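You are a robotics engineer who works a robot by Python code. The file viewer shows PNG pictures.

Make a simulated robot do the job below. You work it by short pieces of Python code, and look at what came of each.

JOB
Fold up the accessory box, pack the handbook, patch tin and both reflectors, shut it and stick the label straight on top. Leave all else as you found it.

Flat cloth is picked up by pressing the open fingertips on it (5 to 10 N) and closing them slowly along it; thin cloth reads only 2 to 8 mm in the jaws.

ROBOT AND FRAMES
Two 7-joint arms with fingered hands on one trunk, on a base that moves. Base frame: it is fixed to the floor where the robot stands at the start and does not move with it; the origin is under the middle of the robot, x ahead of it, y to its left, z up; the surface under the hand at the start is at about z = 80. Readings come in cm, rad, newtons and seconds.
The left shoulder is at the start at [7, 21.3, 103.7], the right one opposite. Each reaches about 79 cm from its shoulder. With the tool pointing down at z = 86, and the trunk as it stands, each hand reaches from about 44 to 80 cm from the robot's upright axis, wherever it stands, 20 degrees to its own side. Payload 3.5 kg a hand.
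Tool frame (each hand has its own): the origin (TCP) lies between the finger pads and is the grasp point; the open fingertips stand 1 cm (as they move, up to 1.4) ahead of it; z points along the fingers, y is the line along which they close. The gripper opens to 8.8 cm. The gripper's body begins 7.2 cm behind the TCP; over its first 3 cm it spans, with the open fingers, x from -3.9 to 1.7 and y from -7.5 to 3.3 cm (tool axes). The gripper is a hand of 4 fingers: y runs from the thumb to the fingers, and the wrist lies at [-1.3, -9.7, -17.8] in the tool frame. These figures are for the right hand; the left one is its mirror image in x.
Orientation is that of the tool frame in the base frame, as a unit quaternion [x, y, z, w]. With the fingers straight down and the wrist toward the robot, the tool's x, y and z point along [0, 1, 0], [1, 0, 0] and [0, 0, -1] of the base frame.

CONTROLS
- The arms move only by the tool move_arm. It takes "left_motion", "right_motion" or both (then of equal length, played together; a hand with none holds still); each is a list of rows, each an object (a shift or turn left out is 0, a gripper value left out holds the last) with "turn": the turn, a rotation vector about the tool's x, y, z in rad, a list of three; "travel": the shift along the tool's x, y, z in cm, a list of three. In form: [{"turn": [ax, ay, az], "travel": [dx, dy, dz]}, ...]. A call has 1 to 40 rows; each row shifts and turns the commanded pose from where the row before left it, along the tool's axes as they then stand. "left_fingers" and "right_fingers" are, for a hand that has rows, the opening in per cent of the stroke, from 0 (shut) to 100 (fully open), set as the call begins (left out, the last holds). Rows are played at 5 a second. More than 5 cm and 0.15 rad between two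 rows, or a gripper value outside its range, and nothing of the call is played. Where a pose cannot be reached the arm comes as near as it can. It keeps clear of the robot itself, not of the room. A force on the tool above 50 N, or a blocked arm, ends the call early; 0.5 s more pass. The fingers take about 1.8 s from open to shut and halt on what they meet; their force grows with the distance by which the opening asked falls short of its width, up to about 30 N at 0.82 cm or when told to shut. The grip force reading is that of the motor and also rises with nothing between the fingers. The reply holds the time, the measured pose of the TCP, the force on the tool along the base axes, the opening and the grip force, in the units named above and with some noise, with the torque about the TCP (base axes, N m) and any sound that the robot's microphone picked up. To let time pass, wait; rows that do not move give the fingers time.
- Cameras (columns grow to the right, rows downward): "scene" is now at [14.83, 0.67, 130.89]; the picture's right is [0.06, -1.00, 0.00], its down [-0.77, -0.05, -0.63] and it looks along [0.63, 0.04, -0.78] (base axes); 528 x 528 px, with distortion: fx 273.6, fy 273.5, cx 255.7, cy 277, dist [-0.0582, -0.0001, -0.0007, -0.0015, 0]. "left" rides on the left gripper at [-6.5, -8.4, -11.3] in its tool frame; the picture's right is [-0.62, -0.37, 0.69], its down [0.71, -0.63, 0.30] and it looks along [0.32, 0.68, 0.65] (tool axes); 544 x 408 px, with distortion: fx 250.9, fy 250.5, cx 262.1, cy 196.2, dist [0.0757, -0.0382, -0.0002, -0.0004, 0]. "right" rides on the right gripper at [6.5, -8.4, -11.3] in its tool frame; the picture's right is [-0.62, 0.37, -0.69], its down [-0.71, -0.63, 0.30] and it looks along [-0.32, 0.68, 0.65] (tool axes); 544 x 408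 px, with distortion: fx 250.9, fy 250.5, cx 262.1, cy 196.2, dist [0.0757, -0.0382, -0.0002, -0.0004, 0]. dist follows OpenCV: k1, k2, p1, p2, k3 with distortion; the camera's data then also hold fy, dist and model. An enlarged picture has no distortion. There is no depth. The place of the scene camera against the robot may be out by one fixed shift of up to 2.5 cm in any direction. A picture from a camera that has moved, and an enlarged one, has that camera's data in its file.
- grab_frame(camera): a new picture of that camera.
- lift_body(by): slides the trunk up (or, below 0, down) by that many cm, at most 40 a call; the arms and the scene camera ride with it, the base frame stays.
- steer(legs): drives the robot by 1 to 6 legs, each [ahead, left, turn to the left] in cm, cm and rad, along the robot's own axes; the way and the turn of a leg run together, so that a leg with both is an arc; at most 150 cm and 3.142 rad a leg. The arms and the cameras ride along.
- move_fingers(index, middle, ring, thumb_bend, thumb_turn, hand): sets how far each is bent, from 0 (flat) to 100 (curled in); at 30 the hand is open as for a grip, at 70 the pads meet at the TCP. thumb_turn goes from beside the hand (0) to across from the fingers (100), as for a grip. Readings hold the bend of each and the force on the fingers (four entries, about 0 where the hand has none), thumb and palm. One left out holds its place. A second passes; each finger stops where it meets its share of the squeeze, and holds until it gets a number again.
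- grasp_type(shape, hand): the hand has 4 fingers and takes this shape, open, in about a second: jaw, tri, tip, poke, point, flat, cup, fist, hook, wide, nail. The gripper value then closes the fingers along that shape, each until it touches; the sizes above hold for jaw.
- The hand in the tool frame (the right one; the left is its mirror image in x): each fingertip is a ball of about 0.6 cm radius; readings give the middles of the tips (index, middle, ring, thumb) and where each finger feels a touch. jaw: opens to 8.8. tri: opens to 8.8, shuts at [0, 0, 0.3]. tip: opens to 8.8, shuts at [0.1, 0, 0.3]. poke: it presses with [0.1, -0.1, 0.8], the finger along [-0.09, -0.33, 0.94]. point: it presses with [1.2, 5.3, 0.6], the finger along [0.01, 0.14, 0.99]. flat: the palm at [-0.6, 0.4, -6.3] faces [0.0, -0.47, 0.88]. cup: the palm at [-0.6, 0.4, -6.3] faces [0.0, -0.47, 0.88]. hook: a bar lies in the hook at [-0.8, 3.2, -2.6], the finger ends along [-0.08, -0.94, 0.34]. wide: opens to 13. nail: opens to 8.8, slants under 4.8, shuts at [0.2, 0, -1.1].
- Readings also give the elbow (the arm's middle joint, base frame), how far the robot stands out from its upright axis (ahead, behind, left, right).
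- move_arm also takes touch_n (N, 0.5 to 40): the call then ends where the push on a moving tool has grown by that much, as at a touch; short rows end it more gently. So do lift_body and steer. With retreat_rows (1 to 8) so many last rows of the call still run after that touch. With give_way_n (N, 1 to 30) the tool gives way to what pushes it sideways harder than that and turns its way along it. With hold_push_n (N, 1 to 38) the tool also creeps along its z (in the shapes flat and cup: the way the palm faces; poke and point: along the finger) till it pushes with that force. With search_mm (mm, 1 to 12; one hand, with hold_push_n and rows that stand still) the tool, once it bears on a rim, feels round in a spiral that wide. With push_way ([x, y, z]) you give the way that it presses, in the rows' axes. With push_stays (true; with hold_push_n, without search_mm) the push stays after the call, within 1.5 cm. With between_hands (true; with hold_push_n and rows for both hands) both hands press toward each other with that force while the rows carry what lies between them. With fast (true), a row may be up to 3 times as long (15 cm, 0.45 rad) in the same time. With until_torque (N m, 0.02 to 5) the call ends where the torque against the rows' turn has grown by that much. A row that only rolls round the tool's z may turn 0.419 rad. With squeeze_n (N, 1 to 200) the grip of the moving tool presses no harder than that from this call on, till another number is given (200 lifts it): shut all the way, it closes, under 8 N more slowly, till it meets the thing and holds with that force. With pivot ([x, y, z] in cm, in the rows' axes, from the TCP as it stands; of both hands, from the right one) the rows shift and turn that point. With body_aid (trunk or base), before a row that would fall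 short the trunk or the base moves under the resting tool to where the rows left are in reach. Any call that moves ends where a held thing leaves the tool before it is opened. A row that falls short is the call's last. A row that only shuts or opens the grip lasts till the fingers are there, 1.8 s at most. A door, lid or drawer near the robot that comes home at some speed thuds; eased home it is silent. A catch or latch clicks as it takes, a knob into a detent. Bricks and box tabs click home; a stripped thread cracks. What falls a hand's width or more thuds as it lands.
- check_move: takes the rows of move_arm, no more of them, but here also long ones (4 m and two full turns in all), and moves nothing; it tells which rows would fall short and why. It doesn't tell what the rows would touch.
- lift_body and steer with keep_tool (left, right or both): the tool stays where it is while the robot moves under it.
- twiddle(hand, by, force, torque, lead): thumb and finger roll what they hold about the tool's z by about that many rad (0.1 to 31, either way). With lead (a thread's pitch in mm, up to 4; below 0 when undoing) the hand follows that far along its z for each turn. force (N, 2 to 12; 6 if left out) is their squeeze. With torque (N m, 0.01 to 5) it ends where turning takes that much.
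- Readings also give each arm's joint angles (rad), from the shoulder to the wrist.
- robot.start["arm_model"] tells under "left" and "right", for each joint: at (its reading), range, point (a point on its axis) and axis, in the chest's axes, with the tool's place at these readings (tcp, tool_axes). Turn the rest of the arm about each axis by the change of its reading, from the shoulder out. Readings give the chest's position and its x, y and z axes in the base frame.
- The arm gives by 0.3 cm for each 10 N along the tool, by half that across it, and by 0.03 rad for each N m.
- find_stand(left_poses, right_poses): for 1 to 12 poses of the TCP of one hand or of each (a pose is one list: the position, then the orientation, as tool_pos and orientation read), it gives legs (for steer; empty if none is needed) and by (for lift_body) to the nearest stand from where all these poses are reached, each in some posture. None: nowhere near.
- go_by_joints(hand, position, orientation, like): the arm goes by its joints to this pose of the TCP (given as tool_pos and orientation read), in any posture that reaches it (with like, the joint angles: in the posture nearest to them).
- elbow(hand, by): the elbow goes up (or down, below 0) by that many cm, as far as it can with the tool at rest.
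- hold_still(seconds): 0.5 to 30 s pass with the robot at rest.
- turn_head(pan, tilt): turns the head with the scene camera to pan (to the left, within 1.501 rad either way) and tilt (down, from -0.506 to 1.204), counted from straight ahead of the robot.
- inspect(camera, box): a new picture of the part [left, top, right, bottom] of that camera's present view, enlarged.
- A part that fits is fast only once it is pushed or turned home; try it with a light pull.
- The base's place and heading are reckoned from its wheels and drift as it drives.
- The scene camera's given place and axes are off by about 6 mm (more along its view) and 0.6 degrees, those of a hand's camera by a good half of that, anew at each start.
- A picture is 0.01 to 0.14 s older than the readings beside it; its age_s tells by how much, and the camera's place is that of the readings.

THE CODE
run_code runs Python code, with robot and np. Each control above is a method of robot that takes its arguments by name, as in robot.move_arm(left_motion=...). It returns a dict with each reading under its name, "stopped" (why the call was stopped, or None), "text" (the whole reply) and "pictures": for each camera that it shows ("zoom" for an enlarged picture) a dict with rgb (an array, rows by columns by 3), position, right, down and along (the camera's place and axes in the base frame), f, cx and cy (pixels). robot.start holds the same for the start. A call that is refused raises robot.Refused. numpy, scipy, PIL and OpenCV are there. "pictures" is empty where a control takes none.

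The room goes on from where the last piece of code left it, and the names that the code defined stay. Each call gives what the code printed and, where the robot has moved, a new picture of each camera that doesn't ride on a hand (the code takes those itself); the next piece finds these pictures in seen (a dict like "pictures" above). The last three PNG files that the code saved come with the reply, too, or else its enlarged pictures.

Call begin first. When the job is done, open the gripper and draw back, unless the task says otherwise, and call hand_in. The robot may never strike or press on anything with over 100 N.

Request:
begin()

```text
The code runs in /workdir/runs/start0.
time_s: 0.0
left_tool_pos: [40.72, 36.11, 101.31]
left_orientation: [0.707, 0.707, 0.0, 0.0]
left_contact_force: [0.7, -0.8, -0.4]
left_ft_torque: [0.01, 0.0, 0.02]
left_width: 8.74
left_finger_force: 0.0
left_shape: jaw
left_bend: [30.0, 30.0, 30.0, 30.0, 97.0]
left_finger forces: [0.0, 0.0, 0.1, 0.1, 0.0, 0.0]
left_fingertips: [[-0.46, 4.89, 0.25], [0.9, 4.94, 0.28], [2.25, 4.98, -0.02], [0.01, -4.94, 0.1]]
left_joint angles: [2.964, -0.148, -0.916, 2.15, -0.761, -0.368, -0.335]
left_elbow: [13.85, 19.26, 132.2]
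right_tool_pos: [45.27, -11.78, 98.59]
right_orientation: [0.707, 0.707, -0.001, -0.001]
right_contact_force: [-0.5, 0.7, -1.5]
right_ft_torque: [-0.04, 0.0, 0.02]
right_width: 8.75
right_finger_force: 0.1
right_shape: jaw
right_bend: [30.0, 30.0, 30.0, 30.0, 97.0]
right_finger forces: [0.1, 0.1, 0.1, 0.1, 0.0, 0.0]
right_fingertips: [[0.51, 4.91, 0.2], [-0.98, 5.02, 0.23], [-2.31, 4.98, 0.11], [0.01, -5.04, 0.07]]
right_joint angles: [2.964, 0.194, 0.55, 2.176, 0.534, -0.23, 0.138]
right_elbow: [14.6, -25.18, 132.12]
trunk travel left (down, up): [-60.0, 24.0]
robot x, y, heading: [-0.15, 0.25, 0.002]
stands out: [51.7, 26.5, 41.9, 32.1]
chest position: [0.25, 0.03, 103.65]
chest axes: [[1.0, 0.0, -0.002], [0.0, 1.0, -0.0004], [0.002, 0.0004, 1.0]]
head pan, tilt: [0.065, 0.887]
at 0 s; pictures: scene
```

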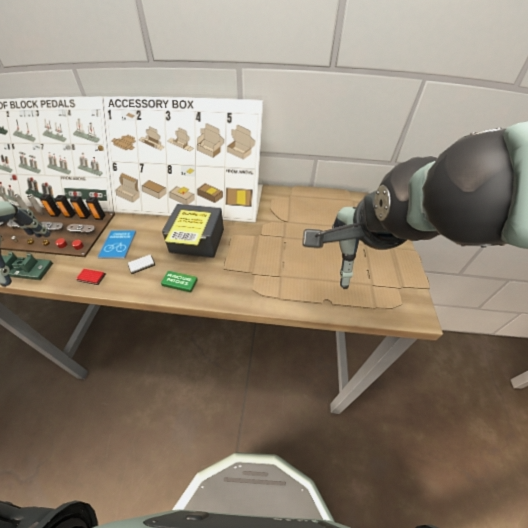

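```python
from PIL import Image
import cv2, time
def save(p,name):
    Image.fromarray(np.asarray(p['rgb']).astype(np.uint8)).save(name)
r=robot.inspect(camera='scene',box=[100,90,270,230]); save(r['pictures']['zoom'],'a.png')
print({k:v for k,v in r['pictures']['zoom'].items() if k!='rgb'}, r['pictures']['zoom']['rgb'].shape)
r=robot.inspect(camera='scene',box=[60,190,240,310]); save(r['pictures']['zoom'],'b.png')
r=robot.inspect(camera='scene',box=[210,150,450,350]); save(r['pictures']['zoom'],'c.png')
print(robot.start.keys())
print(robot.start['arm_model'])
```

```text
{'position': array([ 14.83,   0.67, 130.89]), 'right': array([ 6.37e-02, -9.98e-01,  3.00e-04]), 'down': array([-0.7745, -0.0496, -0.6307]), 'along': array([ 0.6294,  0.04  , -0.7761]), 'f': 811.1, 'cx': 483.6, 'cy': 624.7, 'age_s': 0.021} (528, 528, 3)
dict_keys(['stopped', 'text', 'time_s', 'left_tool_pos', 'left_orientation', 'left_contact_force', 'left_ft_torque', 'left_width', 'left_finger_force', 'left_shape', 'left_bend', 'left_finger forces', 'left_fingertips', 'left_joint angles', 'left_elbow', 'right_tool_pos', 'right_orientation', 'right_contact_force', 'right_ft_torque', 'right_width', 'right_finger_force', 'right_shape', 'right_bend', 'right_finger forces', 'right_fingertips', 'right_joint angles', 'right_elbow', 'trunk travel left (down, up)', 'robot x, y, heading', 'stands out', 'chest position', 'chest axes', 'head pan, tilt', 'pictures', 'arm_model'])
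{'left': {'at': [2.96305, -0.14765, -0.9156, 2.15025, -0.76096, -0.36757, -0.33458], 'range': [[-1.15192, 2.96706], [-0.40143, 2.56563], [-2.56563, 2.56563], [0.03491, 2.51327], [-1.46608, 1.46608], [-2.00713, 2.00713], [-3.00197, 3.00197]], 'point': [[6.79, 14.5, 0.04], [6.79, 21.25, 0.04], [8.32, 19.94, 8.66], [13.71, 19.16, 28.8], [24.5, 36.38, 19.5], [30.54, 37.24, 15.61], [33.86, 37.24, 11.23]], 'axis': [[0.0, -1.0, -0.0004], [-0.9845, -0.0001, 0.1755], [-0.1736, 0.1474, -0.9737], [-0.7649, 0.6026, 0.2276], [0.485, 0.3061, 0.8192], [0.2616, -0.9446, 0.1981], [-0.6044, -0.0003, 0.7967]], 'slides': [False, False, False, False, False, False, False], 'tcp': [40.28, 35.98, -2.14], 'tool_axes': [[0.0, 1.0, 0.0004], [1.0, 0.0, 0.0033], [0.0033, 0.0004, -1.0]]}, 'right': {'at': [2.96305, 0.19373, 0.54943, 2.1773, 0.53337, -0.23073, 0.13788], 'range': [[-1.15192, 2.96706], [-0.40143, 2.56563], [-2.56563, 2.56563], [0.03491, 2.51327], [-1.46608, 1.46608], [-2.00713, 2.00713], [-3.00197, 3.00197]], 'point': [[6.79, -14.58, 0.02], [6.79, -21.33, 0.02], [8.31, -23.04, 8.57], [14.35, -25.54, 28.38], [29.61, -13.39, 17.47], [35.16, -13.16, 12.85], [38.49, -13.16, 8.47]], 'axis': [[0.0, -1.0, -0.0004], [0.9845, 0.0001, -0.1755], [0.1723, -0.1929, 0.966], [-0.4853, 0.8368, 0.2536], [-0.6301, -0.1336, -0.7649], [0.1097, -0.9905, 0.0827], [0.6042, 0.0004, -0.7968]], 'slides': [False, False, False, False, False, False, False], 'tcp': [44.91, -11.89, -4.9], 'tool_axes': [[-0.0001, 1.0, 0.0004], [1.0, 0.0001, 0.003], [0.003, 0.0004, -1.0]]}}
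at 0 s; pictures: a.png, b.png, c.png
```

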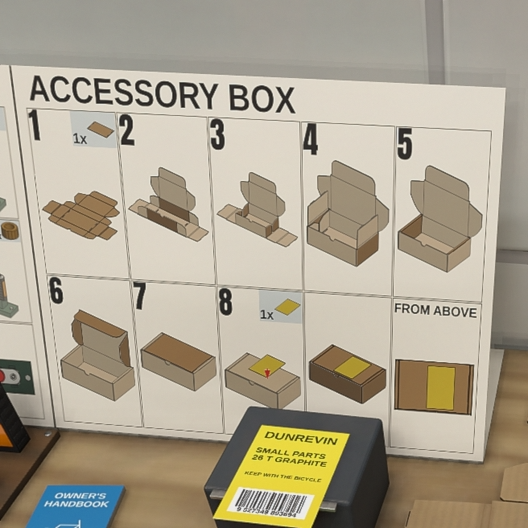

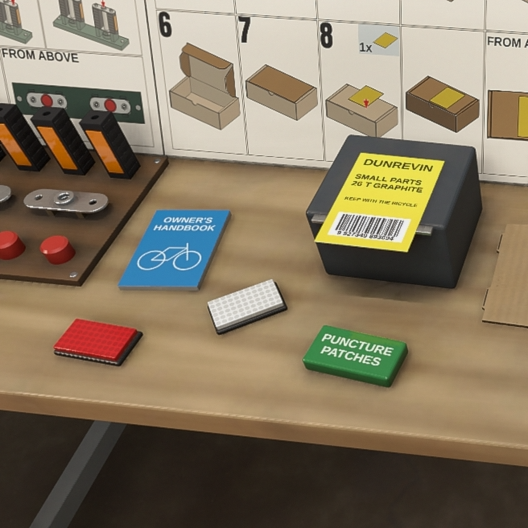

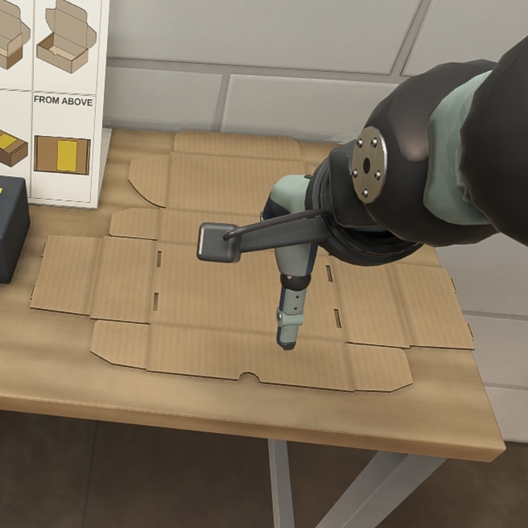

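```python
r=robot.inspect(camera='scene',box=[105,105,195,165]); save(r['pictures']['zoom'],'a.png')
r=robot.inspect(camera='scene',box=[180,105,265,170]); save(r['pictures']['zoom'],'b.png')
r=robot.inspect(camera='scene',box=[110,155,200,215]); save(r['pictures']['zoom'],'c.png')
```

```text
at 0 s; pictures: a.png, b.png, c.png
```

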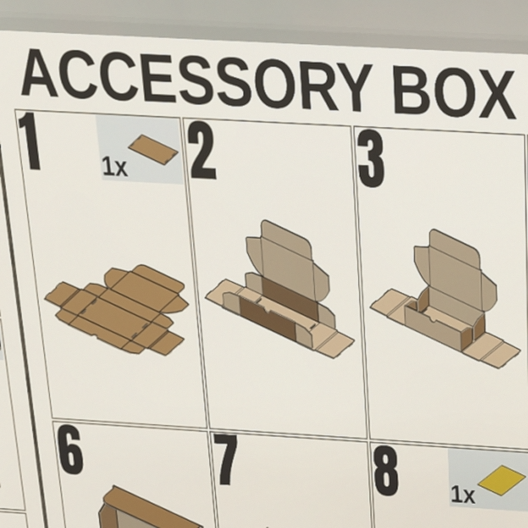

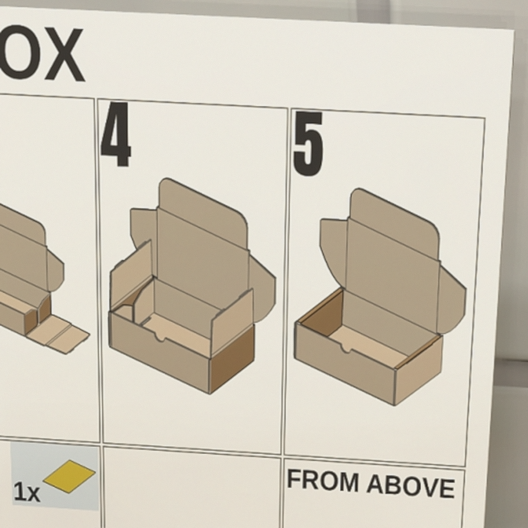

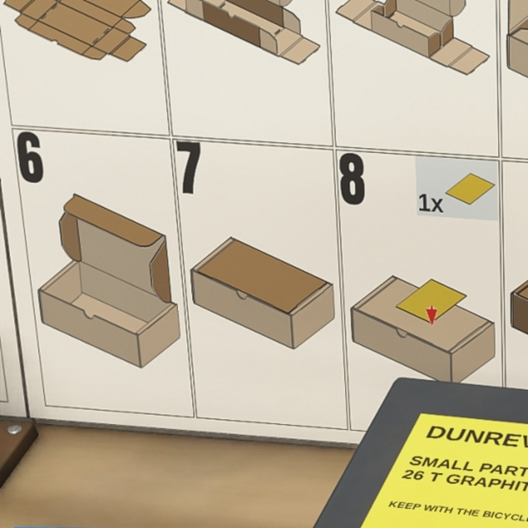

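```python
r=robot.inspect(camera='scene',box=[180,160,265,220]); save(r['pictures']['zoom'],'a.png')
r=robot.grab_frame(camera='right'); save(r['pictures']['right'],'b.png')
r=robot.grab_frame(camera='left'); save(r['pictures']['left'],'c.png')
print({k:v for k,v in r['pictures']['left'].items() if k!='rgb'})
```

```text
{'position': array([ 32.37,  29.55, 112.65]), 'right': array([-0.3699, -0.6194, -0.6925]), 'down': array([-0.6303,  0.7149, -0.3027]), 'along': array([ 0.6826,  0.3245, -0.6548]), 'f': 250.9, 'cx': 262.1, 'cy': 196.2, 'fy': 250.5, 'dist': array([ 0.0757, -0.0382, -0.0002, -0.0004,  0.    ]), 'model': 'radial', 'age_s': 0.027}
at 0 s; pictures: a.png, b.png, c.png
```

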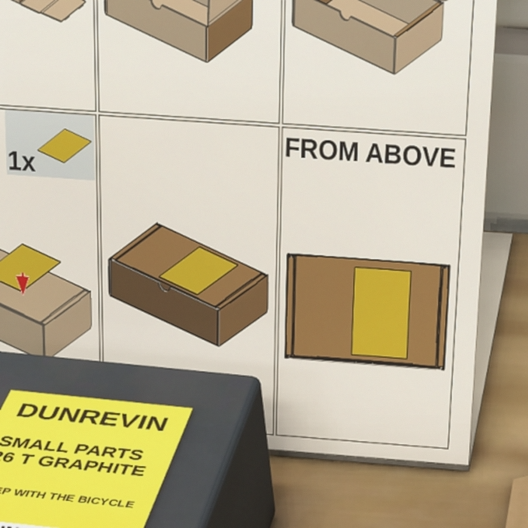

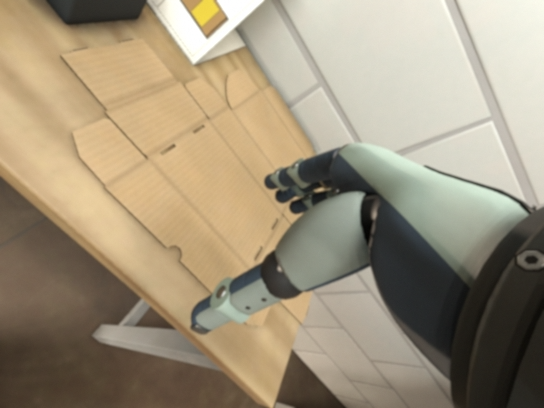

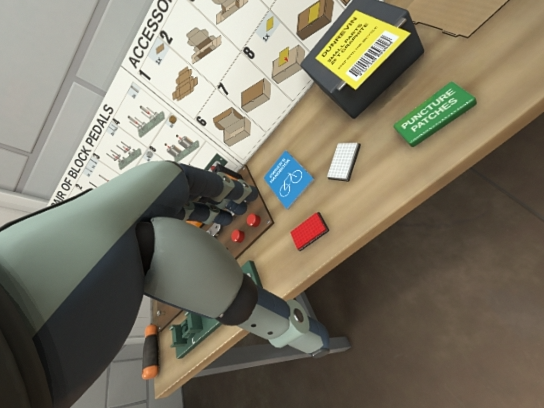

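```python
from scipy.spatial.transform import Rotation as Rot
np.set_printoptions(precision=2,suppress=True,linewidth=150)
S={'last':robot.start}
def upd(r):
    S['last']=r
    return r
def pose(h,r=None):
    r=r or S['last']
    return np.array(r[h+'_tool_pos'],float), Rot.from_quat(r[h+'_orientation']).as_matrix()
def ray(p,u,v):
    fy=p.get('fy',p['f'])
    if 'dist' in p and p['dist'] is not None:
        K=np.array([[p['f'],0,p['cx']],[0,fy,p['cy']],[0,0,1.]])
        x,y=cv2.undistortPoints(np.array([[[u,v]]],float),K,np.array(p['dist'],float))[0,0]
    else:
        x,y=(u-p['cx'])/p['f'],(v-p['cy'])/fy
    d=x*np.array(p['right'])+y*np.array(p['down'])+np.array(p['along'])
    return np.array(p['position'],float),d/np.linalg.norm(d)
def onz(p,u,v,z):
    o,d=ray(p,u,v); return o+d*(z-o[2])/d[2]
def proj(p,P):
    P=np.atleast_2d(np.array(P,float))-np.array(p['position'])
    c=np.stack([P@p['right'],P@p['down'],P@p['along']],1)
    x=c[:,0]/c[:,2]; y=c[:,1]/c[:,2]
    if 'dist' in p and p['dist'] is not None:
        k1,k2,p1,p2,k3=p['dist']; r2=x*x+y*y; k=1+k1*r2+k2*r2*r2+k3*r2**3
        x,y=x*k+2*p1*x*y+p2*(r2+2*x*x), y*k+p1*(r2+2*y*y)+2*p2*x*y
    return np.stack([p['f']*x+p['cx'],p.get('fy',p['f'])*y+p['cy']],1)
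def tri(obs):
    A=np.zeros((3,3)); b=np.zeros(3)
    for p,u,v in obs:
        o,d=ray(p,u,v); M=np.eye(3)-np.outer(d,d); A+=M; b+=M@o
    X=np.linalg.solve(A,b)
    return X,[float(np.linalg.norm(np.cross(X-ray(p,u,v)[0],ray(p,u,v)[1]))) for p,u,v in obs]
def ortho(p,z,x0,x1,y0,y1,s=20,name=None,grid=5):
    # top view: up=+x, left=+y
    xs=x1-(np.arange(int((x1-x0)*s))+.5)/s; ys=y1-(np.arange(int((y1-y0)*s))+.5)/s
    X,Y=np.meshgrid(xs,ys,indexing='ij')
    uv=proj(p,np.stack([X.ravel(),Y.ravel(),np.full(X.size,z)],1)).astype(np.float32)
    im=cv2.remap(np.asarray(p['rgb']).astype(np.uint8),uv[:,0].reshape(X.shape),uv[:,1].reshape(X.shape),cv2.INTER_CUBIC)
    im=np.ascontiguousarray(im)
    if grid:
        for x in np.arange(np.ceil(x0/grid)*grid,x1,grid):
            for y in np.arange(np.ceil(y0/grid)*grid,y1,grid):
                cv2.drawMarker(im,(int((y1-y)*s),int((x1-x)*s)),(255,0,0),cv2.MARKER_CROSS,7,1)
            cv2.putText(im,'%g'%x,(2,int((x1-x)*s)+4),cv2.FONT_HERSHEY_SIMPLEX,.4,(0,0,255),1)
        for y in np.arange(np.ceil(y0/grid)*grid,y1,grid):
            cv2.putText(im,'%g'%y,(int((y1-y)*s)-10,12),cv2.FONT_HERSHEY_SIMPLEX,.4,(0,0,255),1)
    if name: Image.fromarray(im).save(name)
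    return im
def mkrows(p0,R0,wps,ds=3.0,da=0.12,n=None):
    rows=[]; p=p0.copy(); R=R0.copy()
    for (p1,R1) in wps:
        p1=np.array(p1,float)
        if R1 is None: R1=R
        rv=Rot.from_matrix(R.T@R1).as_rotvec()
        k=n or max(1,int(np.ceil(max(np.linalg.norm(p1-p)/ds,np.linalg.norm(rv)/da))))
        dp=(p1-p)/k; dR=Rot.from_rotvec(rv/k).as_matrix()
        for i in range(k):
            rows.append({'turn':(rv/k).tolist(),'travel':(R.T@dp).tolist()})
            R=R@dR; p=p+dp
    return rows
def rep(r,hs=('left','right')):
    for h in hs:
        print(h,'pos',np.array(r[h+'_tool_pos']),'q',np.round(r[h+'_orientation'],3).tolist(),'F',np.array(r[h+'_contact_force']),'w',r[h+'_width'],'ff',r[h+'_finger forces'])
    if r.get('stopped'): print('STOPPED',r['stopped'])
    for l in r['text'].split('\n'):
        if any(w in l.lower() for w in ['sound','click','thud','short','heard']): print('  >',l)
def go(h,p,R=None,ds=3.0,da=0.12,quiet=False,**kw):
    return path(h,[(p,R)],ds,da,quiet,**kw)
def path(h,wps,ds=3.0,da=0.12,quiet=False,fingers=None,**kw):
    p0,R0=pose(h); rows=mkrows(p0,R0,wps,ds,da)
    while rows:
        a={h+'_motion':rows[:40]}; rows=rows[40:]
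        if fingers is not None: a[h+'_fingers']=fingers
        r=upd(robot.move_arm(**a,**kw))
        if r.get('stopped'): break
    if not quiet: rep(r,(h,))
    return r
RD=np.array([[0,1,0],[1,0,0],[0,0,-1.]]).T
def Rz(a): return Rot.from_euler('z',a,degrees=True).as_matrix()
def Ry(a): return Rot.from_euler('y',a,degrees=True).as_matrix()
def Rx(a): return Rot.from_euler('x',a,degrees=True).as_matrix()
def snap(c='scene',name=None):
    p=robot.grab_frame(camera=c)['pictures'][c]
    if name: save(p,name)
    return p
def zoom(c,box,name=None):
    p=robot.inspect(camera=c,box=[int(b) for b in box])['pictures']['zoom']
    if name: save(p,name)
    return p
r=go('right',[35,-45,108])
print(r['text'])
```

```text
right pos [ 39.69 -30.41 103.83] q [0.707, 0.707, -0.001, -0.001] F [-0.8  0.3  0.2] w 8.75 ff [0.0, 0.0, 0.0, 0.1, 0.0, 0.0]
  > right hand out of reach, approached as far as the arm can: row 8 (row 8: joint 1, 5 at its end (1 is at the shoulder); short by 2.2 cm and 0.0 rad)
time_s: 2.9
left_tool_pos: [40.66, 35.93, 101.34]
left_orientation: [0.707, 0.707, -0.001, -0.001]
left_contact_force: [-0.1, -0.1, -0.2]
left_ft_torque: [0.0, -0.01, 0.02]
left_width: 8.74
left_finger_force: 0.1
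left_shape: jaw
left_bend: [30.0, 30.0, 30.0, 30.0, 97.0]
left_finger forces: [0.0, 0.0, 0.0, 0.0, 0.1, 0.0]
left_fingertips: [[-0.46, 4.89, 0.25], [0.9, 4.94, 0.28], [2.25, 4.98, -0.02], [0.01, -4.94, 0.1]]
left_joint angles: [2.962, -0.147, -0.915, 2.147, -0.761, -0.37, -0.333]
left_elbow: [13.85, 19.26, 132.2]
right_tool_pos: [39.69, -30.41, 103.83]
right_orientation: [0.707, 0.707, -0.001, -0.001]
right_contact_force: [-0.8, 0.3, 0.2]
right_ft_torque: [-0.01, 0.02, 0.0]
right_width: 8.75
right_finger_force: 0.1
right_shape: jaw
right_bend: [30.0, 30.0, 30.0, 30.0, 97.0]
right_finger forces: [0.0, 0.0, 0.0, 0.1, 0.0, 0.0]
right_fingertips: [[0.51, 4.91, 0.2], [-0.98, 5.02, 0.23], [-2.31, 4.98, 0.11], [0.01, -5.04, 0.07]]
right_joint angles: [2.981, 1.112, 0.934, 2.176, 1.449, -0.297, -0.592]
right_elbow: [10.95, -46.71, 118.48]
right hand out of reach, approached as far as the arm can: row 8 (row 8: joint 1, 5 at its end (1 is at the shoulder); short by 2.2 cm and 0.0 rad)
right joints allow a turn about the tool's z of: [0.0, -3.665]
trunk travel left (down, up): [-60.0, 24.0]
robot x, y, heading: [-0.15, 0.25, 0.002]
stands out: [47.1, 26.5, 41.8, 54.1]
chest position: [0.19, 0.03, 103.58]
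chest axes: [[1.0, 0.0, -0.0017], [0.0, 1.0, 0.0006], [0.0017, -0.0006, 1.0]]
head pan, tilt: [0.065, 0.887]
at 3 s; pictures: scene
```

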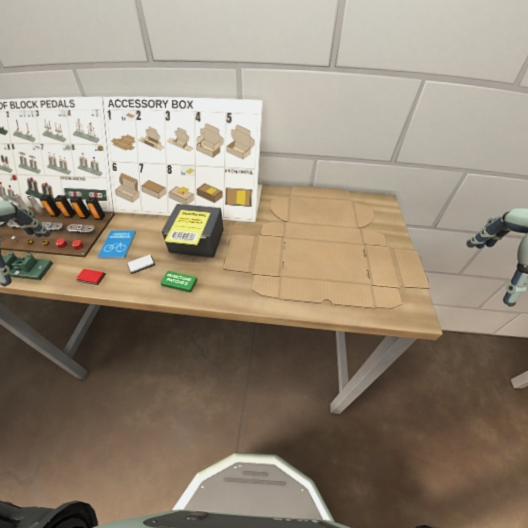

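```python
p=zoom('scene',[215,140,440,365],'a.png')
ortho(p,80.2,45,90,-42,14,s=20,name='b.png')
p0=snap()
ortho(p0,80,35,95,-50,70,s=10,name='c.png',grid=10)
```

```text
at 3 s; pictures: a.png, b.png, c.png
```

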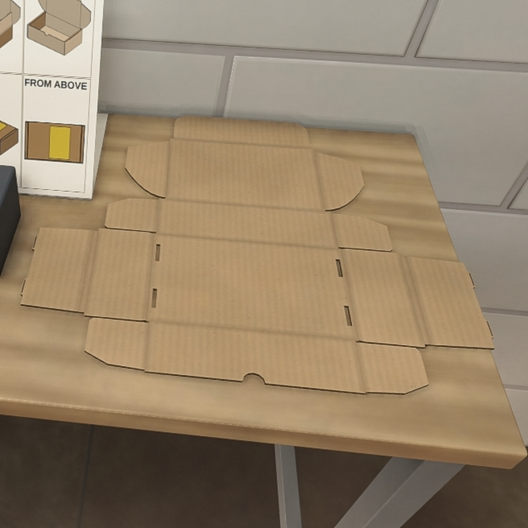

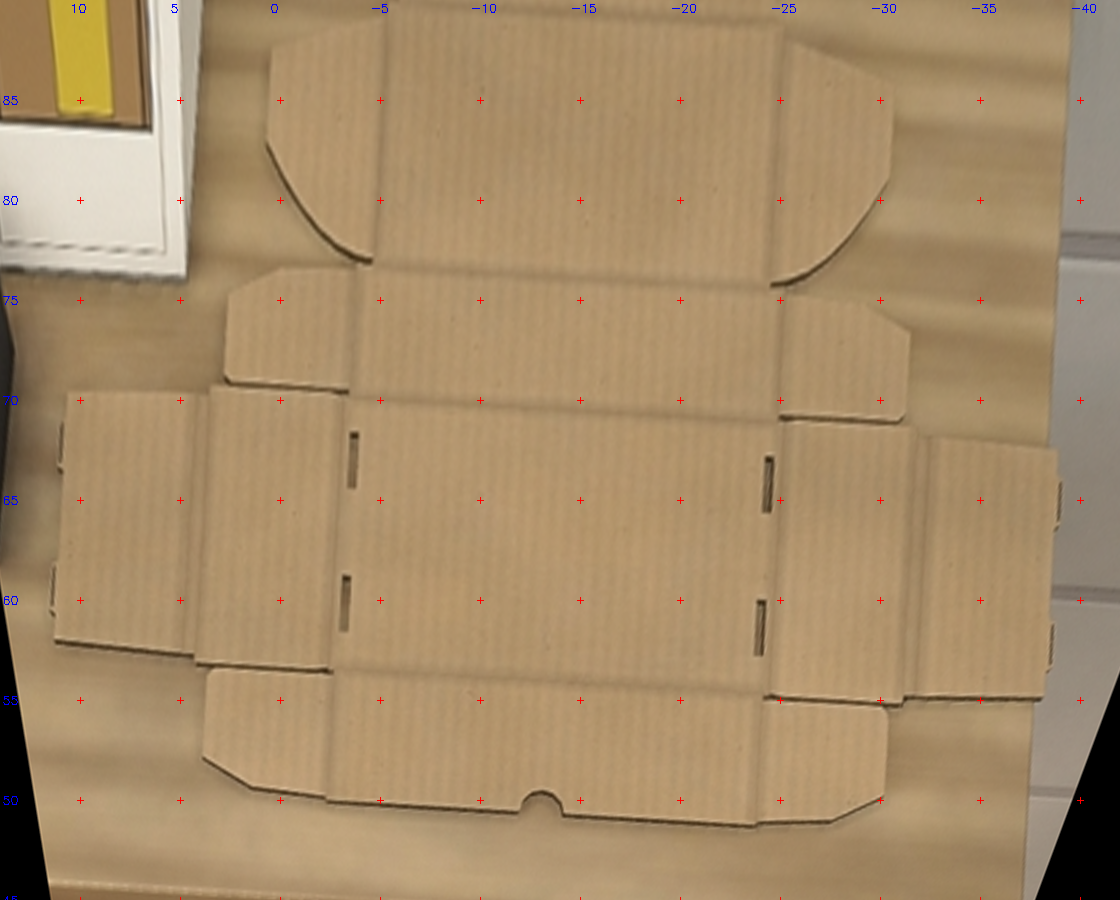

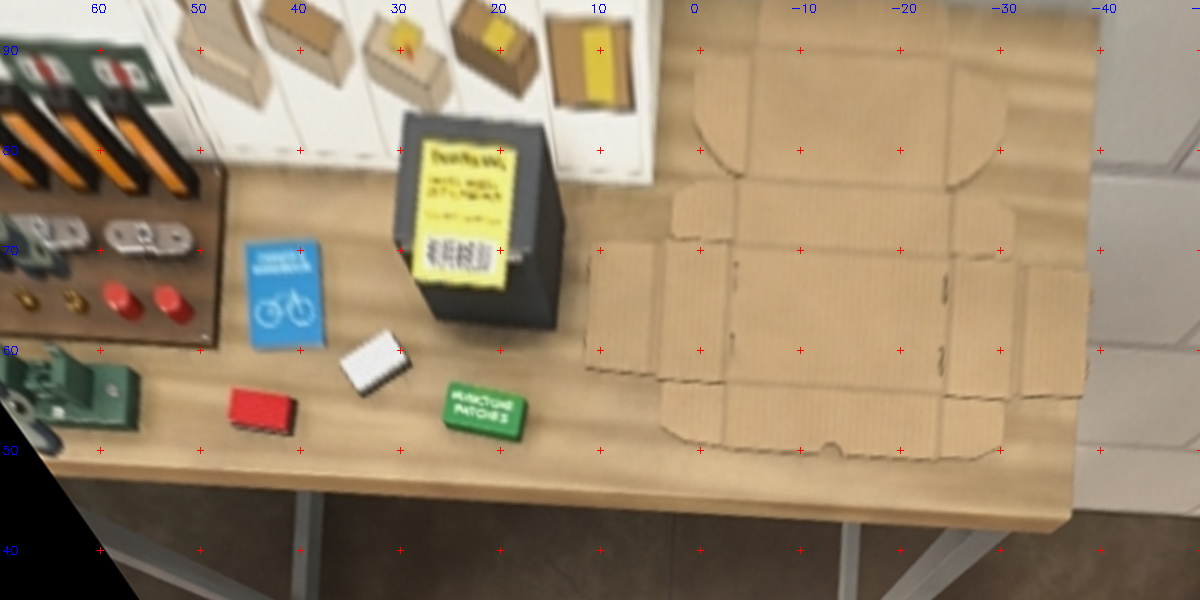

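```python
upd(robot.turn_head(pan=-1.1,tilt=0.6)); snap('scene','a.png')
upd(robot.turn_head(pan=1.0,tilt=0.6)); snap('scene','b.png')
r=upd(robot.turn_head(pan=0,tilt=0.85))
```

```text
at 9 s; pictures: scene, a.png, b.png
```

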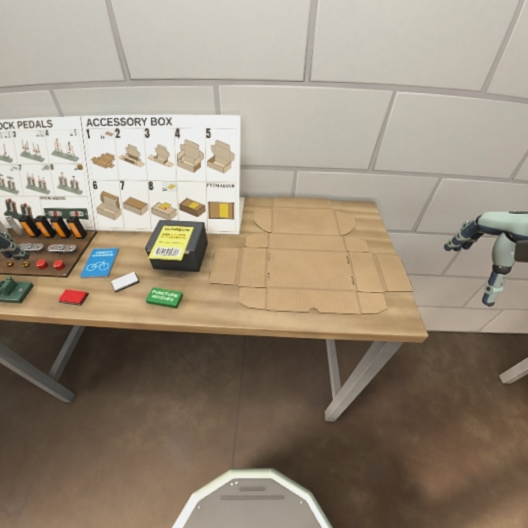

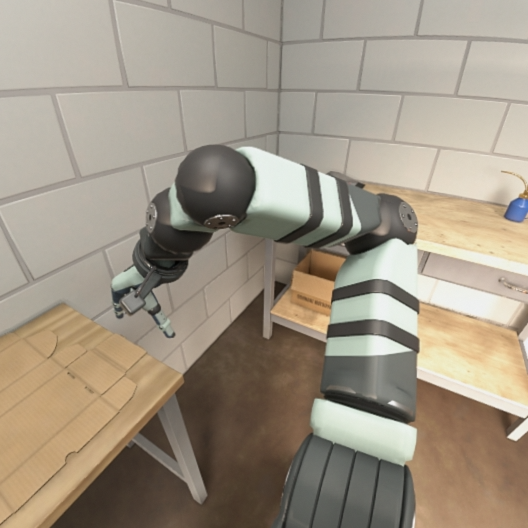

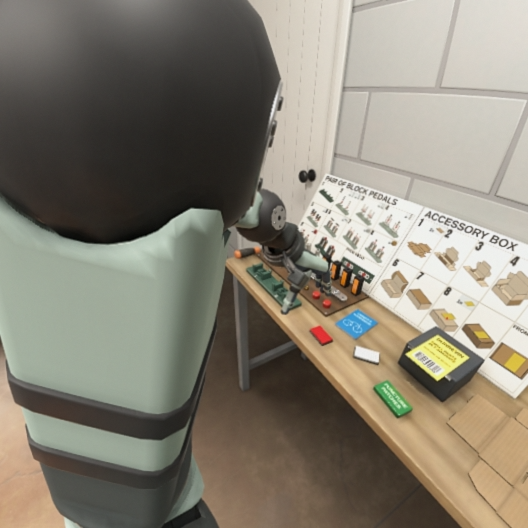

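```python
r=upd(robot.steer(legs=[[-10,-10.5,-0.055]])); print(r['robot x, y, heading'], r['stopped']); rep(r)
pH=zoom('scene',[150,150,380,380]); pH0=snap()
r=upd(robot.lift_body(by=-32)); rep(r)
r=upd(robot.turn_head(pan=0,tilt=0.33))
pL=zoom('scene',[130,200,390,360],'a.png')
```

```text
[-10.4, -10.02, -0.049] None
left pos [ 32.38  23.83 101.36] q [0.726, 0.688, -0.001, -0.001] F [-0.1  0.6 -0.2] w 8.74 ff [0.1, 0.0, 0.1, 0.0, 0.0, 0.0]
right pos [ 27.89 -42.44 103.74] q [0.726, 0.688, 0.0, -0.001] F [-0.9 -0.4  0.1] w 8.75 ff [0.0, 0.0, 0.1, 0.0, 0.0, 0.0]
left pos [32.24 23.81 69.5 ] q [0.726, 0.688, -0.001, -0.001] F [0.4 0.1 0.8] w 8.74 ff [0.0, 0.0, 0.0, 0.0, 0.1, 0.1]
right pos [ 27.96 -42.44  71.82] q [0.726, 0.688, 0.0, -0.001] F [-0.6  0.8 -0.2] w 8.75 ff [0.1, 0.0, 0.0, 0.0, 0.0, 0.0]
at 16 s; pictures: scene, a.png
```

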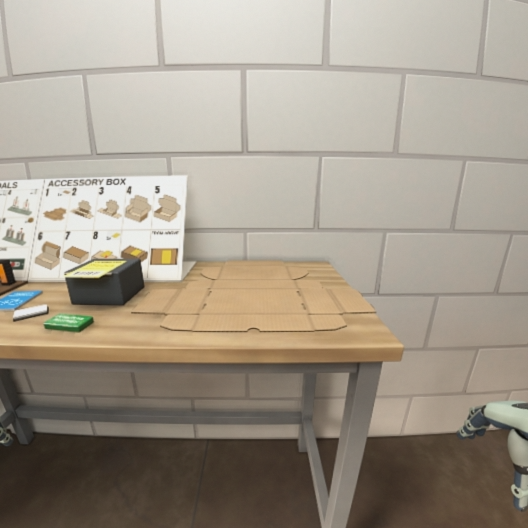

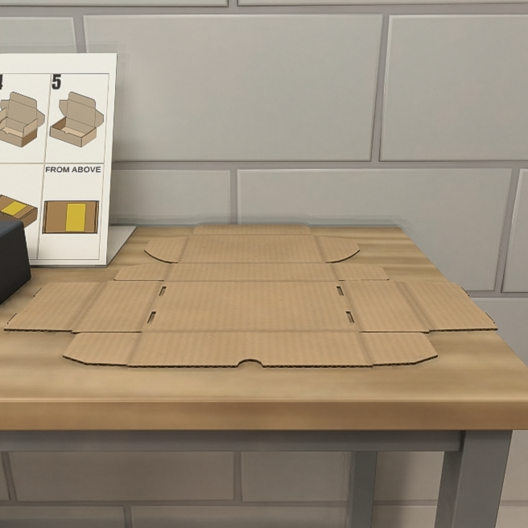

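```python
pL0=snap()
r=upd(robot.lift_body(by=-13))
r=upd(robot.turn_head(pan=0,tilt=0.1))
pG0=snap()
uv=proj(pG0,[[55,-13,80],[65,22,86]]); print(uv)
u,v=uv[0]
pG1=zoom('scene',[u-130,v-65,u,v+65],'a.png')
pG2=zoom('scene',[u,v-65,u+130,v+65],'b.png')
u,v=uv[1]
pG3=zoom('scene',[u-60,v-50,u+60,v+70],'c.png')
print(pG0['position'])
```

```text
[[252.72 332.74]
 [ 84.99 292.38]]
[  7.21 -10.92  95.01]
at 20 s; pictures: scene, a.png, b.png, c.png
```

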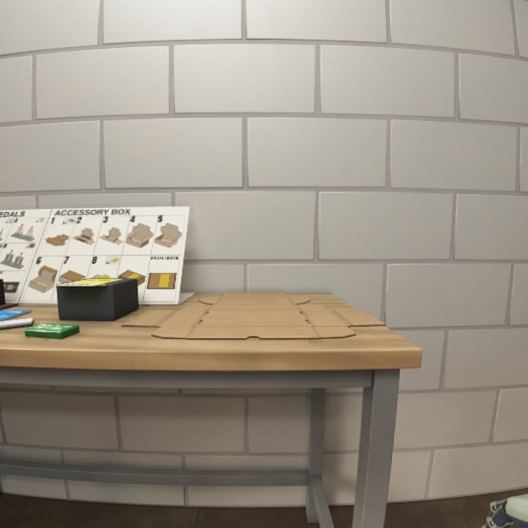

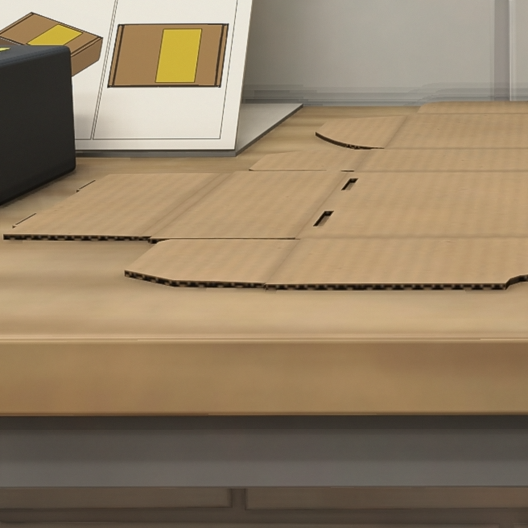

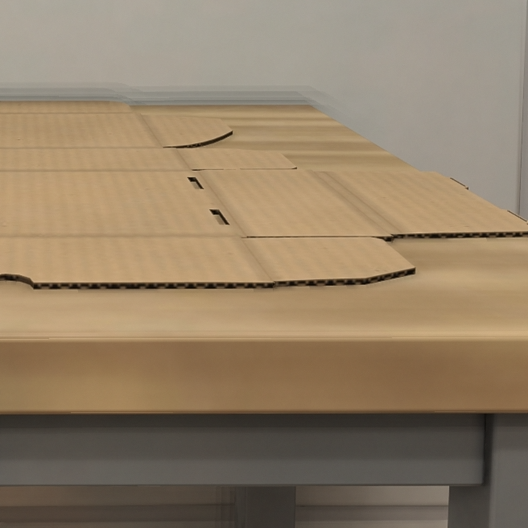

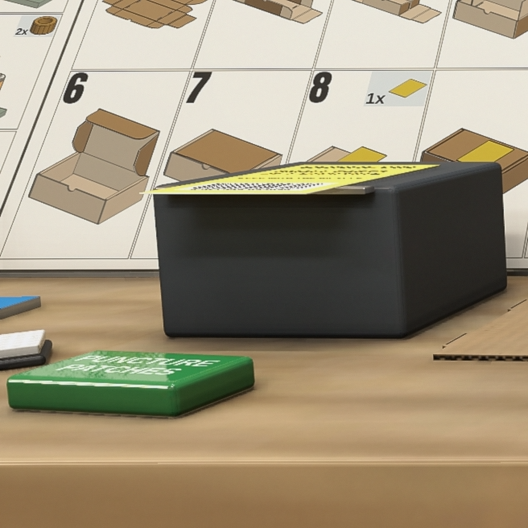

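```python
upd(robot.lift_body(by=30)); r=upd(robot.lift_body(by=15)); rep(r)
print(r['chest position'], r['trunk travel left (down, up)'])
r=upd(robot.turn_head(pan=0,tilt=0.7))
# right hand: fingers pointing forward-down & left, seen from the index side
Rr=Rz(45)@RD
r=go('right',[42,-15,100],Rr)
print(r['right_joint angles'])
for sh in ['poke','point','flat','cup','fist','hook','wide','nail','tip','tri','jaw']:
    r=upd(robot.grasp_type(shape=sh,hand='right'))
    print(sh,r['right_bend'],r['right_fingertips'])
    p=snap(); u,v=proj(p,[[42,-17,104]])[0]
    S['im_'+sh]=zoom('scene',[u-90,v-90,u+90,v+90])['rgb']
ims=[cv2.resize(np.asarray(S['im_'+s]),(400,400)) for s in ['poke','point','flat','cup','fist','hook','wide','nail','jaw']]
Image.fromarray(np.vstack([np.hstack(ims[i:i+3]) for i in (0,3,6)])).save('a.png')
```

```text
left pos [ 32.32  23.88 101.19] q [0.726, 0.688, -0.002, -0.001] F [1.  0.6 0.5] w 8.74 ff [0.0, 0.0, 0.0, 0.0, 0.0, 0.0]
right pos [ 27.86 -42.31 103.71] q [0.726, 0.688, 0.0, -0.001] F [ 0.1 -0.6  0.7] w 8.75 ff [0.0, 0.1, 0.0, 0.1, 0.0, 0.1]
[-9.88, -10.01, 103.64] [-60.0, 24.0]
right pos [ 42.03 -14.77  99.69] q [0.383, 0.924, -0.001, -0.001] F [0.2 0.7 0. ] w 8.75 ff [0.0, 0.1, 0.1, 0.0, 0.1, 0.0]
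[2.372, 0.394, 1.079, 1.637, 0.714, -0.408, -0.911]
poke [69.0, 91.0, 91.0, 100.0, 90.0] [[0.19, 0.34, 0.46], [-0.8, -0.27, -3.75], [-2.14, -0.57, -4.06], [1.09, 0.17, -3.2]]
point [29.0, 98.0, 98.0, 100.0, 60.0] [[1.15, 5.31, 0.01], [-0.75, -0.62, -4.57], [-2.11, -0.8, -5.02], [1.6, 2.78, -2.3]]
flat [3.0, 6.0, 9.0, 72.0, 11.0] [[1.01, 7.87, -1.84], [-0.95, 8.33, -1.04], [-2.71, 7.33, -1.2], [3.6, 4.76, -3.92]]
cup [0.0, 0.0, 0.0, 34.0, 18.0] [[1.66, 8.23, -2.25], [-0.75, 9.22, -2.04], [-3.07, 8.36, -2.34], [4.43, 3.74, -3.01]]
fist [97.0, 97.0, 96.0, 0.0, 37.0] [[0.5, -0.28, -4.5], [-0.69, -0.54, -4.37], [-2.15, -0.89, -4.84], [2.46, 2.57, -1.65]]
hook [57.0, 49.0, 57.0, 76.0, 17.0] [[0.76, 2.91, -1.28], [-0.88, 3.24, -0.69], [-2.39, 2.62, -1.31], [4.09, 4.12, -3.49]]
wide [15.0, 16.0, 17.0, 0.0, 79.0] [[0.46, 6.88, -1.21], [-0.87, 6.94, -1.19], [-2.27, 6.67, -1.09], [0.51, -6.65, -0.91]]
nail [32.0, 91.0, 93.0, 34.0, 98.0] [[0.06, 4.93, 0.17], [-0.79, -0.18, -3.69], [-2.11, -0.64, -4.23], [0.06, -5.09, 0.05]]
tip [32.0, 93.0, 95.0, 35.0, 97.0] [[0.06, 4.93, 0.17], [-0.82, -0.35, -3.99], [-2.1, -0.52, -4.52], [-0.02, -5.04, 0.1]]
tri [30.0, 34.0, 95.0, 35.0, 97.0] [[0.72, 4.9, 0.33], [-0.75, 4.6, 0.33], [-2.1, -0.52, -4.52], [-0.02, -5.04, 0.1]]
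jaw [30.0, 30.0, 37.0, 35.0, 97.0] [[0.52, 4.98, 0.1], [-0.81, 5.04, 0.38], [-2.27, 4.27, 0.27], [-0.02, -5.04, 0.1]]
at 45 s; pictures: scene, a.png
```

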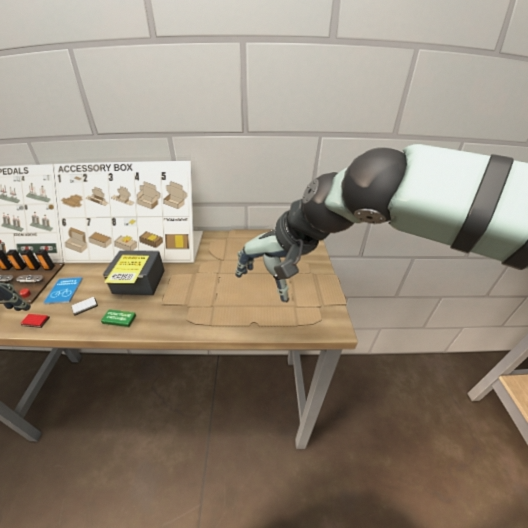

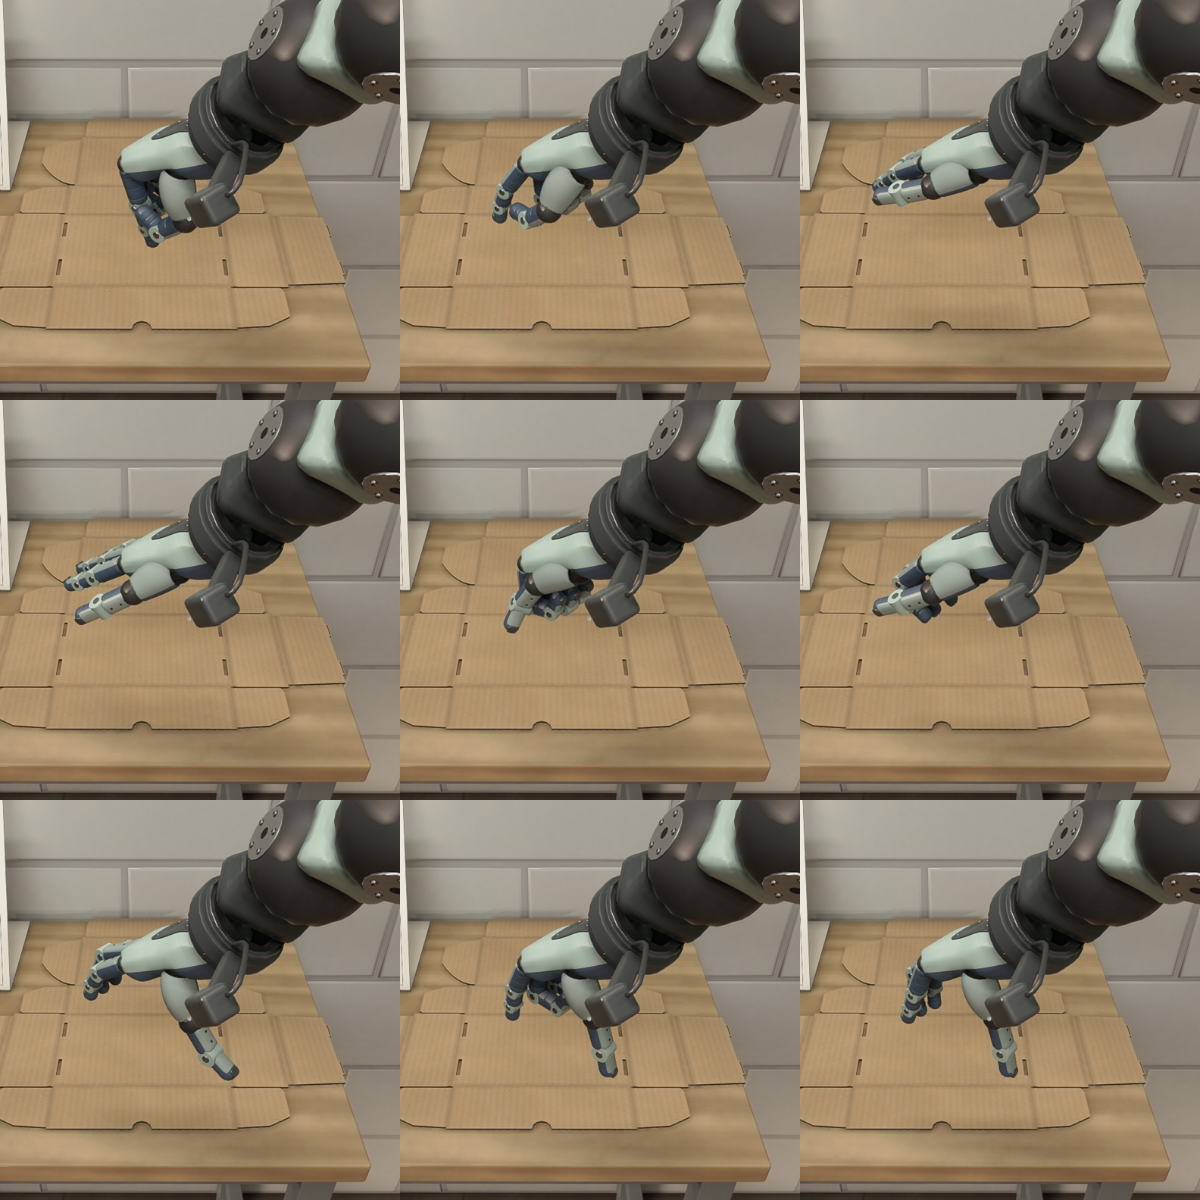

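```python
def tips(h,r=None):
    r=r or S['last']; p,R=pose(h,r)
    return p+np.array(r[h+'_fingertips'])@R.T
def overlay(p,pts,name=None,rad=0.6,scale=2,lines=None):
    im=cv2.resize(np.asarray(p['rgb']).astype(np.uint8),None,fx=scale,fy=scale,interpolation=cv2.INTER_CUBIC)
    if pts is not None and len(pts):
      for P,uv in zip(pts,proj(p,pts)):
        d=(np.array(P)-p['position'])@p['along']
        cv2.circle(im,(int((uv[0]+.5)*scale),int((uv[1]+.5)*scale)),max(2,int(rad*p['f']/d*scale)),(255,0,0),1,cv2.LINE_AA)
    for L in lines or []:
        uv=((proj(p,L)+.5)*scale).astype(np.int32)
        cv2.polylines(im,[uv],False,(0,0,255),1,cv2.LINE_AA)
    if name: Image.fromarray(im).save(name)
    return im
def zoomat(P,half,name=None,c='scene'):
    p=snap(c); u,v=proj(p,[P])[0]
    H,W=p['rgb'].shape[:2]
    u=min(max(u,half),W-half); v=min(max(v,half),H-half)
    return zoom(c,[u-half,v-half,u+half,v+half],name)
r=upd(robot.turn_head(pan=0,tilt=0.8))
r=go('right',[50,-14,86],Rz(60)@RD)
r=upd(robot.hold_still(seconds=0.5))
T1=tips('right'); print(T1)
c1=zoomat(T1.mean(0),45); overlay(c1,T1,'a.png')
c1h=snap('right'); overlay(c1h,T1,'b.png')
```

```text
right pos [ 49.94 -14.29  86.21] q [0.257, 0.966, -0.001, -0.001] F [ 0.3  0.  -0.7] w 8.13 ff [0.0, 0.1, 0.0, 0.0, 0.1, 0.0]
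[[ 51.98  -9.71  86.08]
 [ 53.16 -10.33  85.8 ]
 [ 54.53 -11.    86.11]
 [ 47.39 -18.7   86.12]]
at 51 s; pictures: scene, a.png, b.png
```

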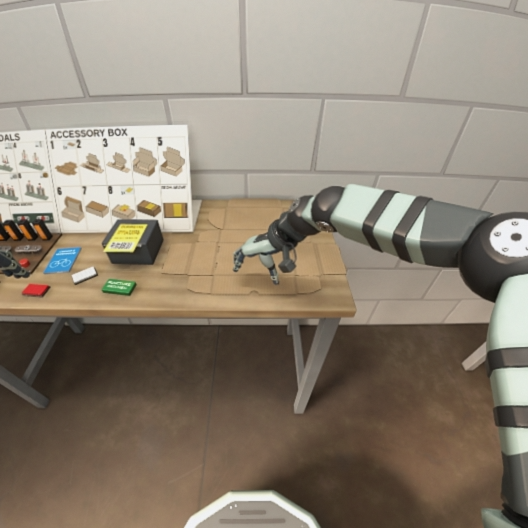

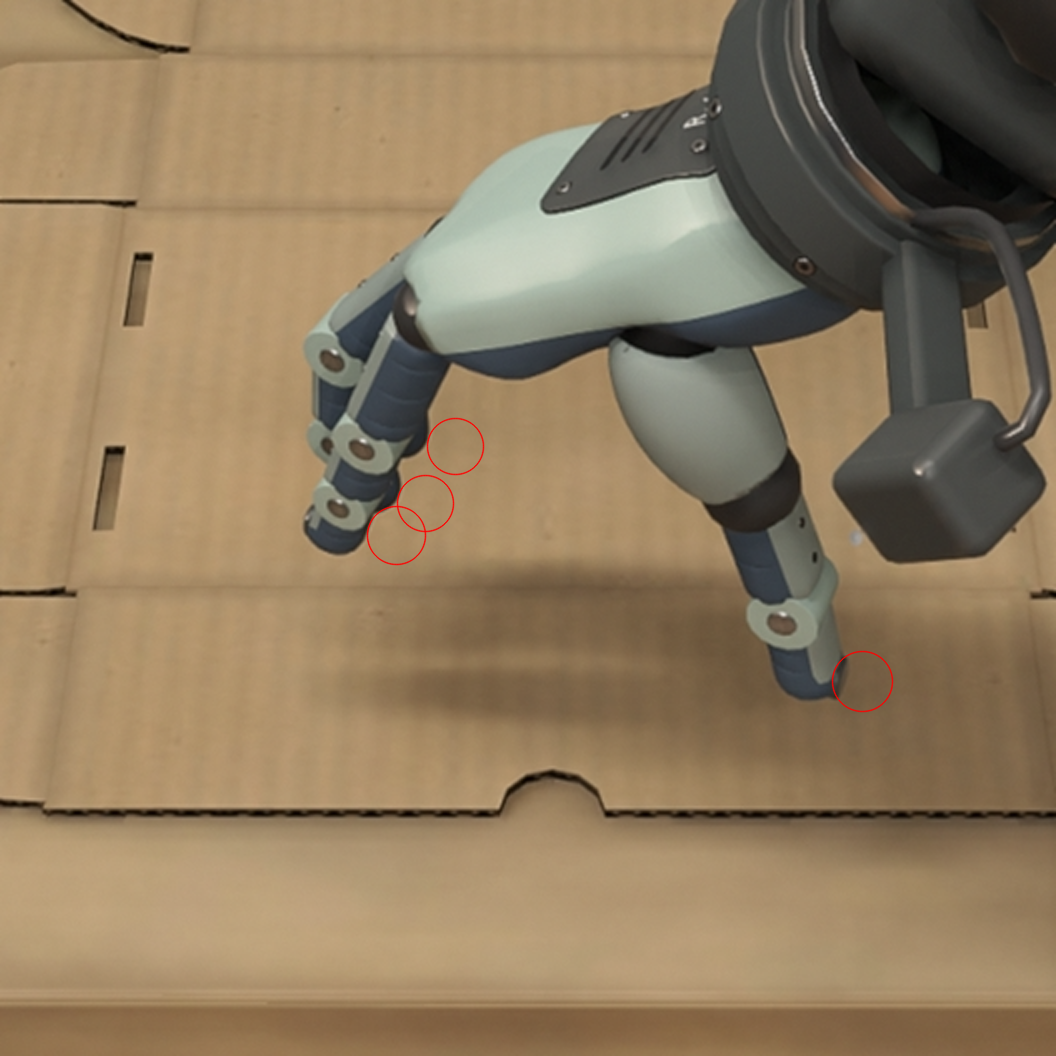

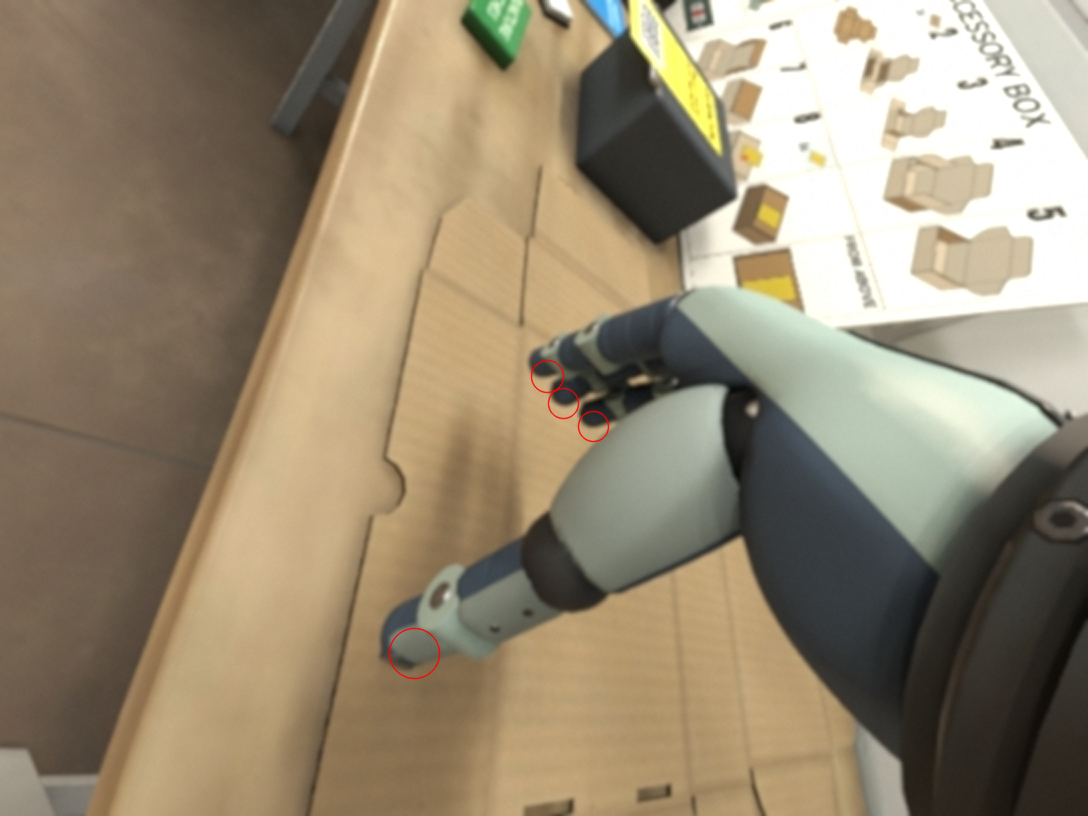

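```python
cal=[]
def calshot(h,idx):
    r=upd(robot.hold_still(seconds=0.5))
    P=tips(h)[idx]
    c=zoomat(P,22); cal.append((c,P,h))
r=upd(robot.grasp_type(shape='poke',hand='right')); upd(robot.hold_still(seconds=1))
print(S['last']['right_fingertips'])
R1=Rz(40)@RD
go('right',[47,-14,83],R1,quiet=True)
r=go('right',[47,-14,79],R1,ds=0.3,touch_n=2); print('table',tips('right')[0], r['text'][-600:])
r=upd(robot.hold_still(seconds=0.5)); rep(r,['right']); print(tips('right')[0])
calshot('right',0)
go('right',[47,-14,83],R1,quiet=True)
go('right',[61,-20,83],R1,quiet=True)
r=go('right',[61,-20,79],R1,ds=0.3,touch_n=2); print('blank',tips('right')[0])
r=upd(robot.hold_still(seconds=0.5)); rep(r,['right']); print(tips('right')[0])
calshot('right',0)
go('right',[61,-20,86],R1,quiet=True)
```

```text
[[0.2, -0.07, 0.25], [-0.8, -0.34, -3.99], [-2.06, -0.62, -4.53], [0.58, -0.26, -3.48]]
right pos [ 47.09 -13.89  80.86] q [0.423, 0.906, 0.0, 0.001] F [-0.7 -0.2  2. ] w 0.0 ff [1.1, 0.0, 0.0, 0.0, 0.0, 0.0]
STOPPED stopped in row 10 (right hand): the force on the tool changed by as much as was asked; the commanded pose now lies on the row's line, as far along as the tool got
table [ 46.81 -13.93  80.65] 44, 0.295, 0.974, 1.525, 0.534, -0.044, -0.988]
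right_elbow: [22.74, -39.34, 112.65]
right joints allow a turn about the tool's z of: [1.571, -1.396]
trunk travel left (down, up): [-59.9, 24.1]
robot x, y, heading: [-10.4, -10.02, -0.049]
stands out: [62.1, 26.5, 41.9, 35.0]
chest position: [-9.89, -9.91, 103.54]
chest axes: [[0.9986, -0.0534, -0.0027], [0.0534, 0.9986, -0.0004], [0.0027, 0.0003, 1.0]]
head pan, tilt: [-0.002, 0.798]
stopped in row 10 (right hand): the force on the tool changed by as much as was asked; the commanded pose now lies on the row's line, as far along as the tool got
right pos [ 47.1  -13.9   80.88] q [0.423, 0.906, 0.0, 0.001] F [-0.8 -0.1  0.8] w 0.0 ff [1.2, 0.0, 0.0, 0.1, 0.1, 0.0]
[ 46.86 -13.88  80.67]
right pos [ 61.26 -20.13  81.23] q [0.42, 0.908, 0.002, -0.001] F [-0.4 -1.   2.3] w 0.0 ff [1.2, 0.0, 0.0, 0.1, 0.0, 0.1]
STOPPED stopped in row 7 (right hand): the force on the tool changed by as much as was asked; the commanded pose now lies on the row's line, as far along as the tool got
blank [ 61.1  -19.95  80.98]
right pos [ 61.14 -19.92  81.19] q [0.42, 0.908, 0.002, -0.001] F [-0.2  0.4  1.4] w 0.0 ff [1.6, 0.1, 0.1, 0.1, 0.0, 0.0]
[ 61.02 -19.8   81.04]
at 67 s; pictures: scene, 088_zoom.png, 095_zoom.png
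```

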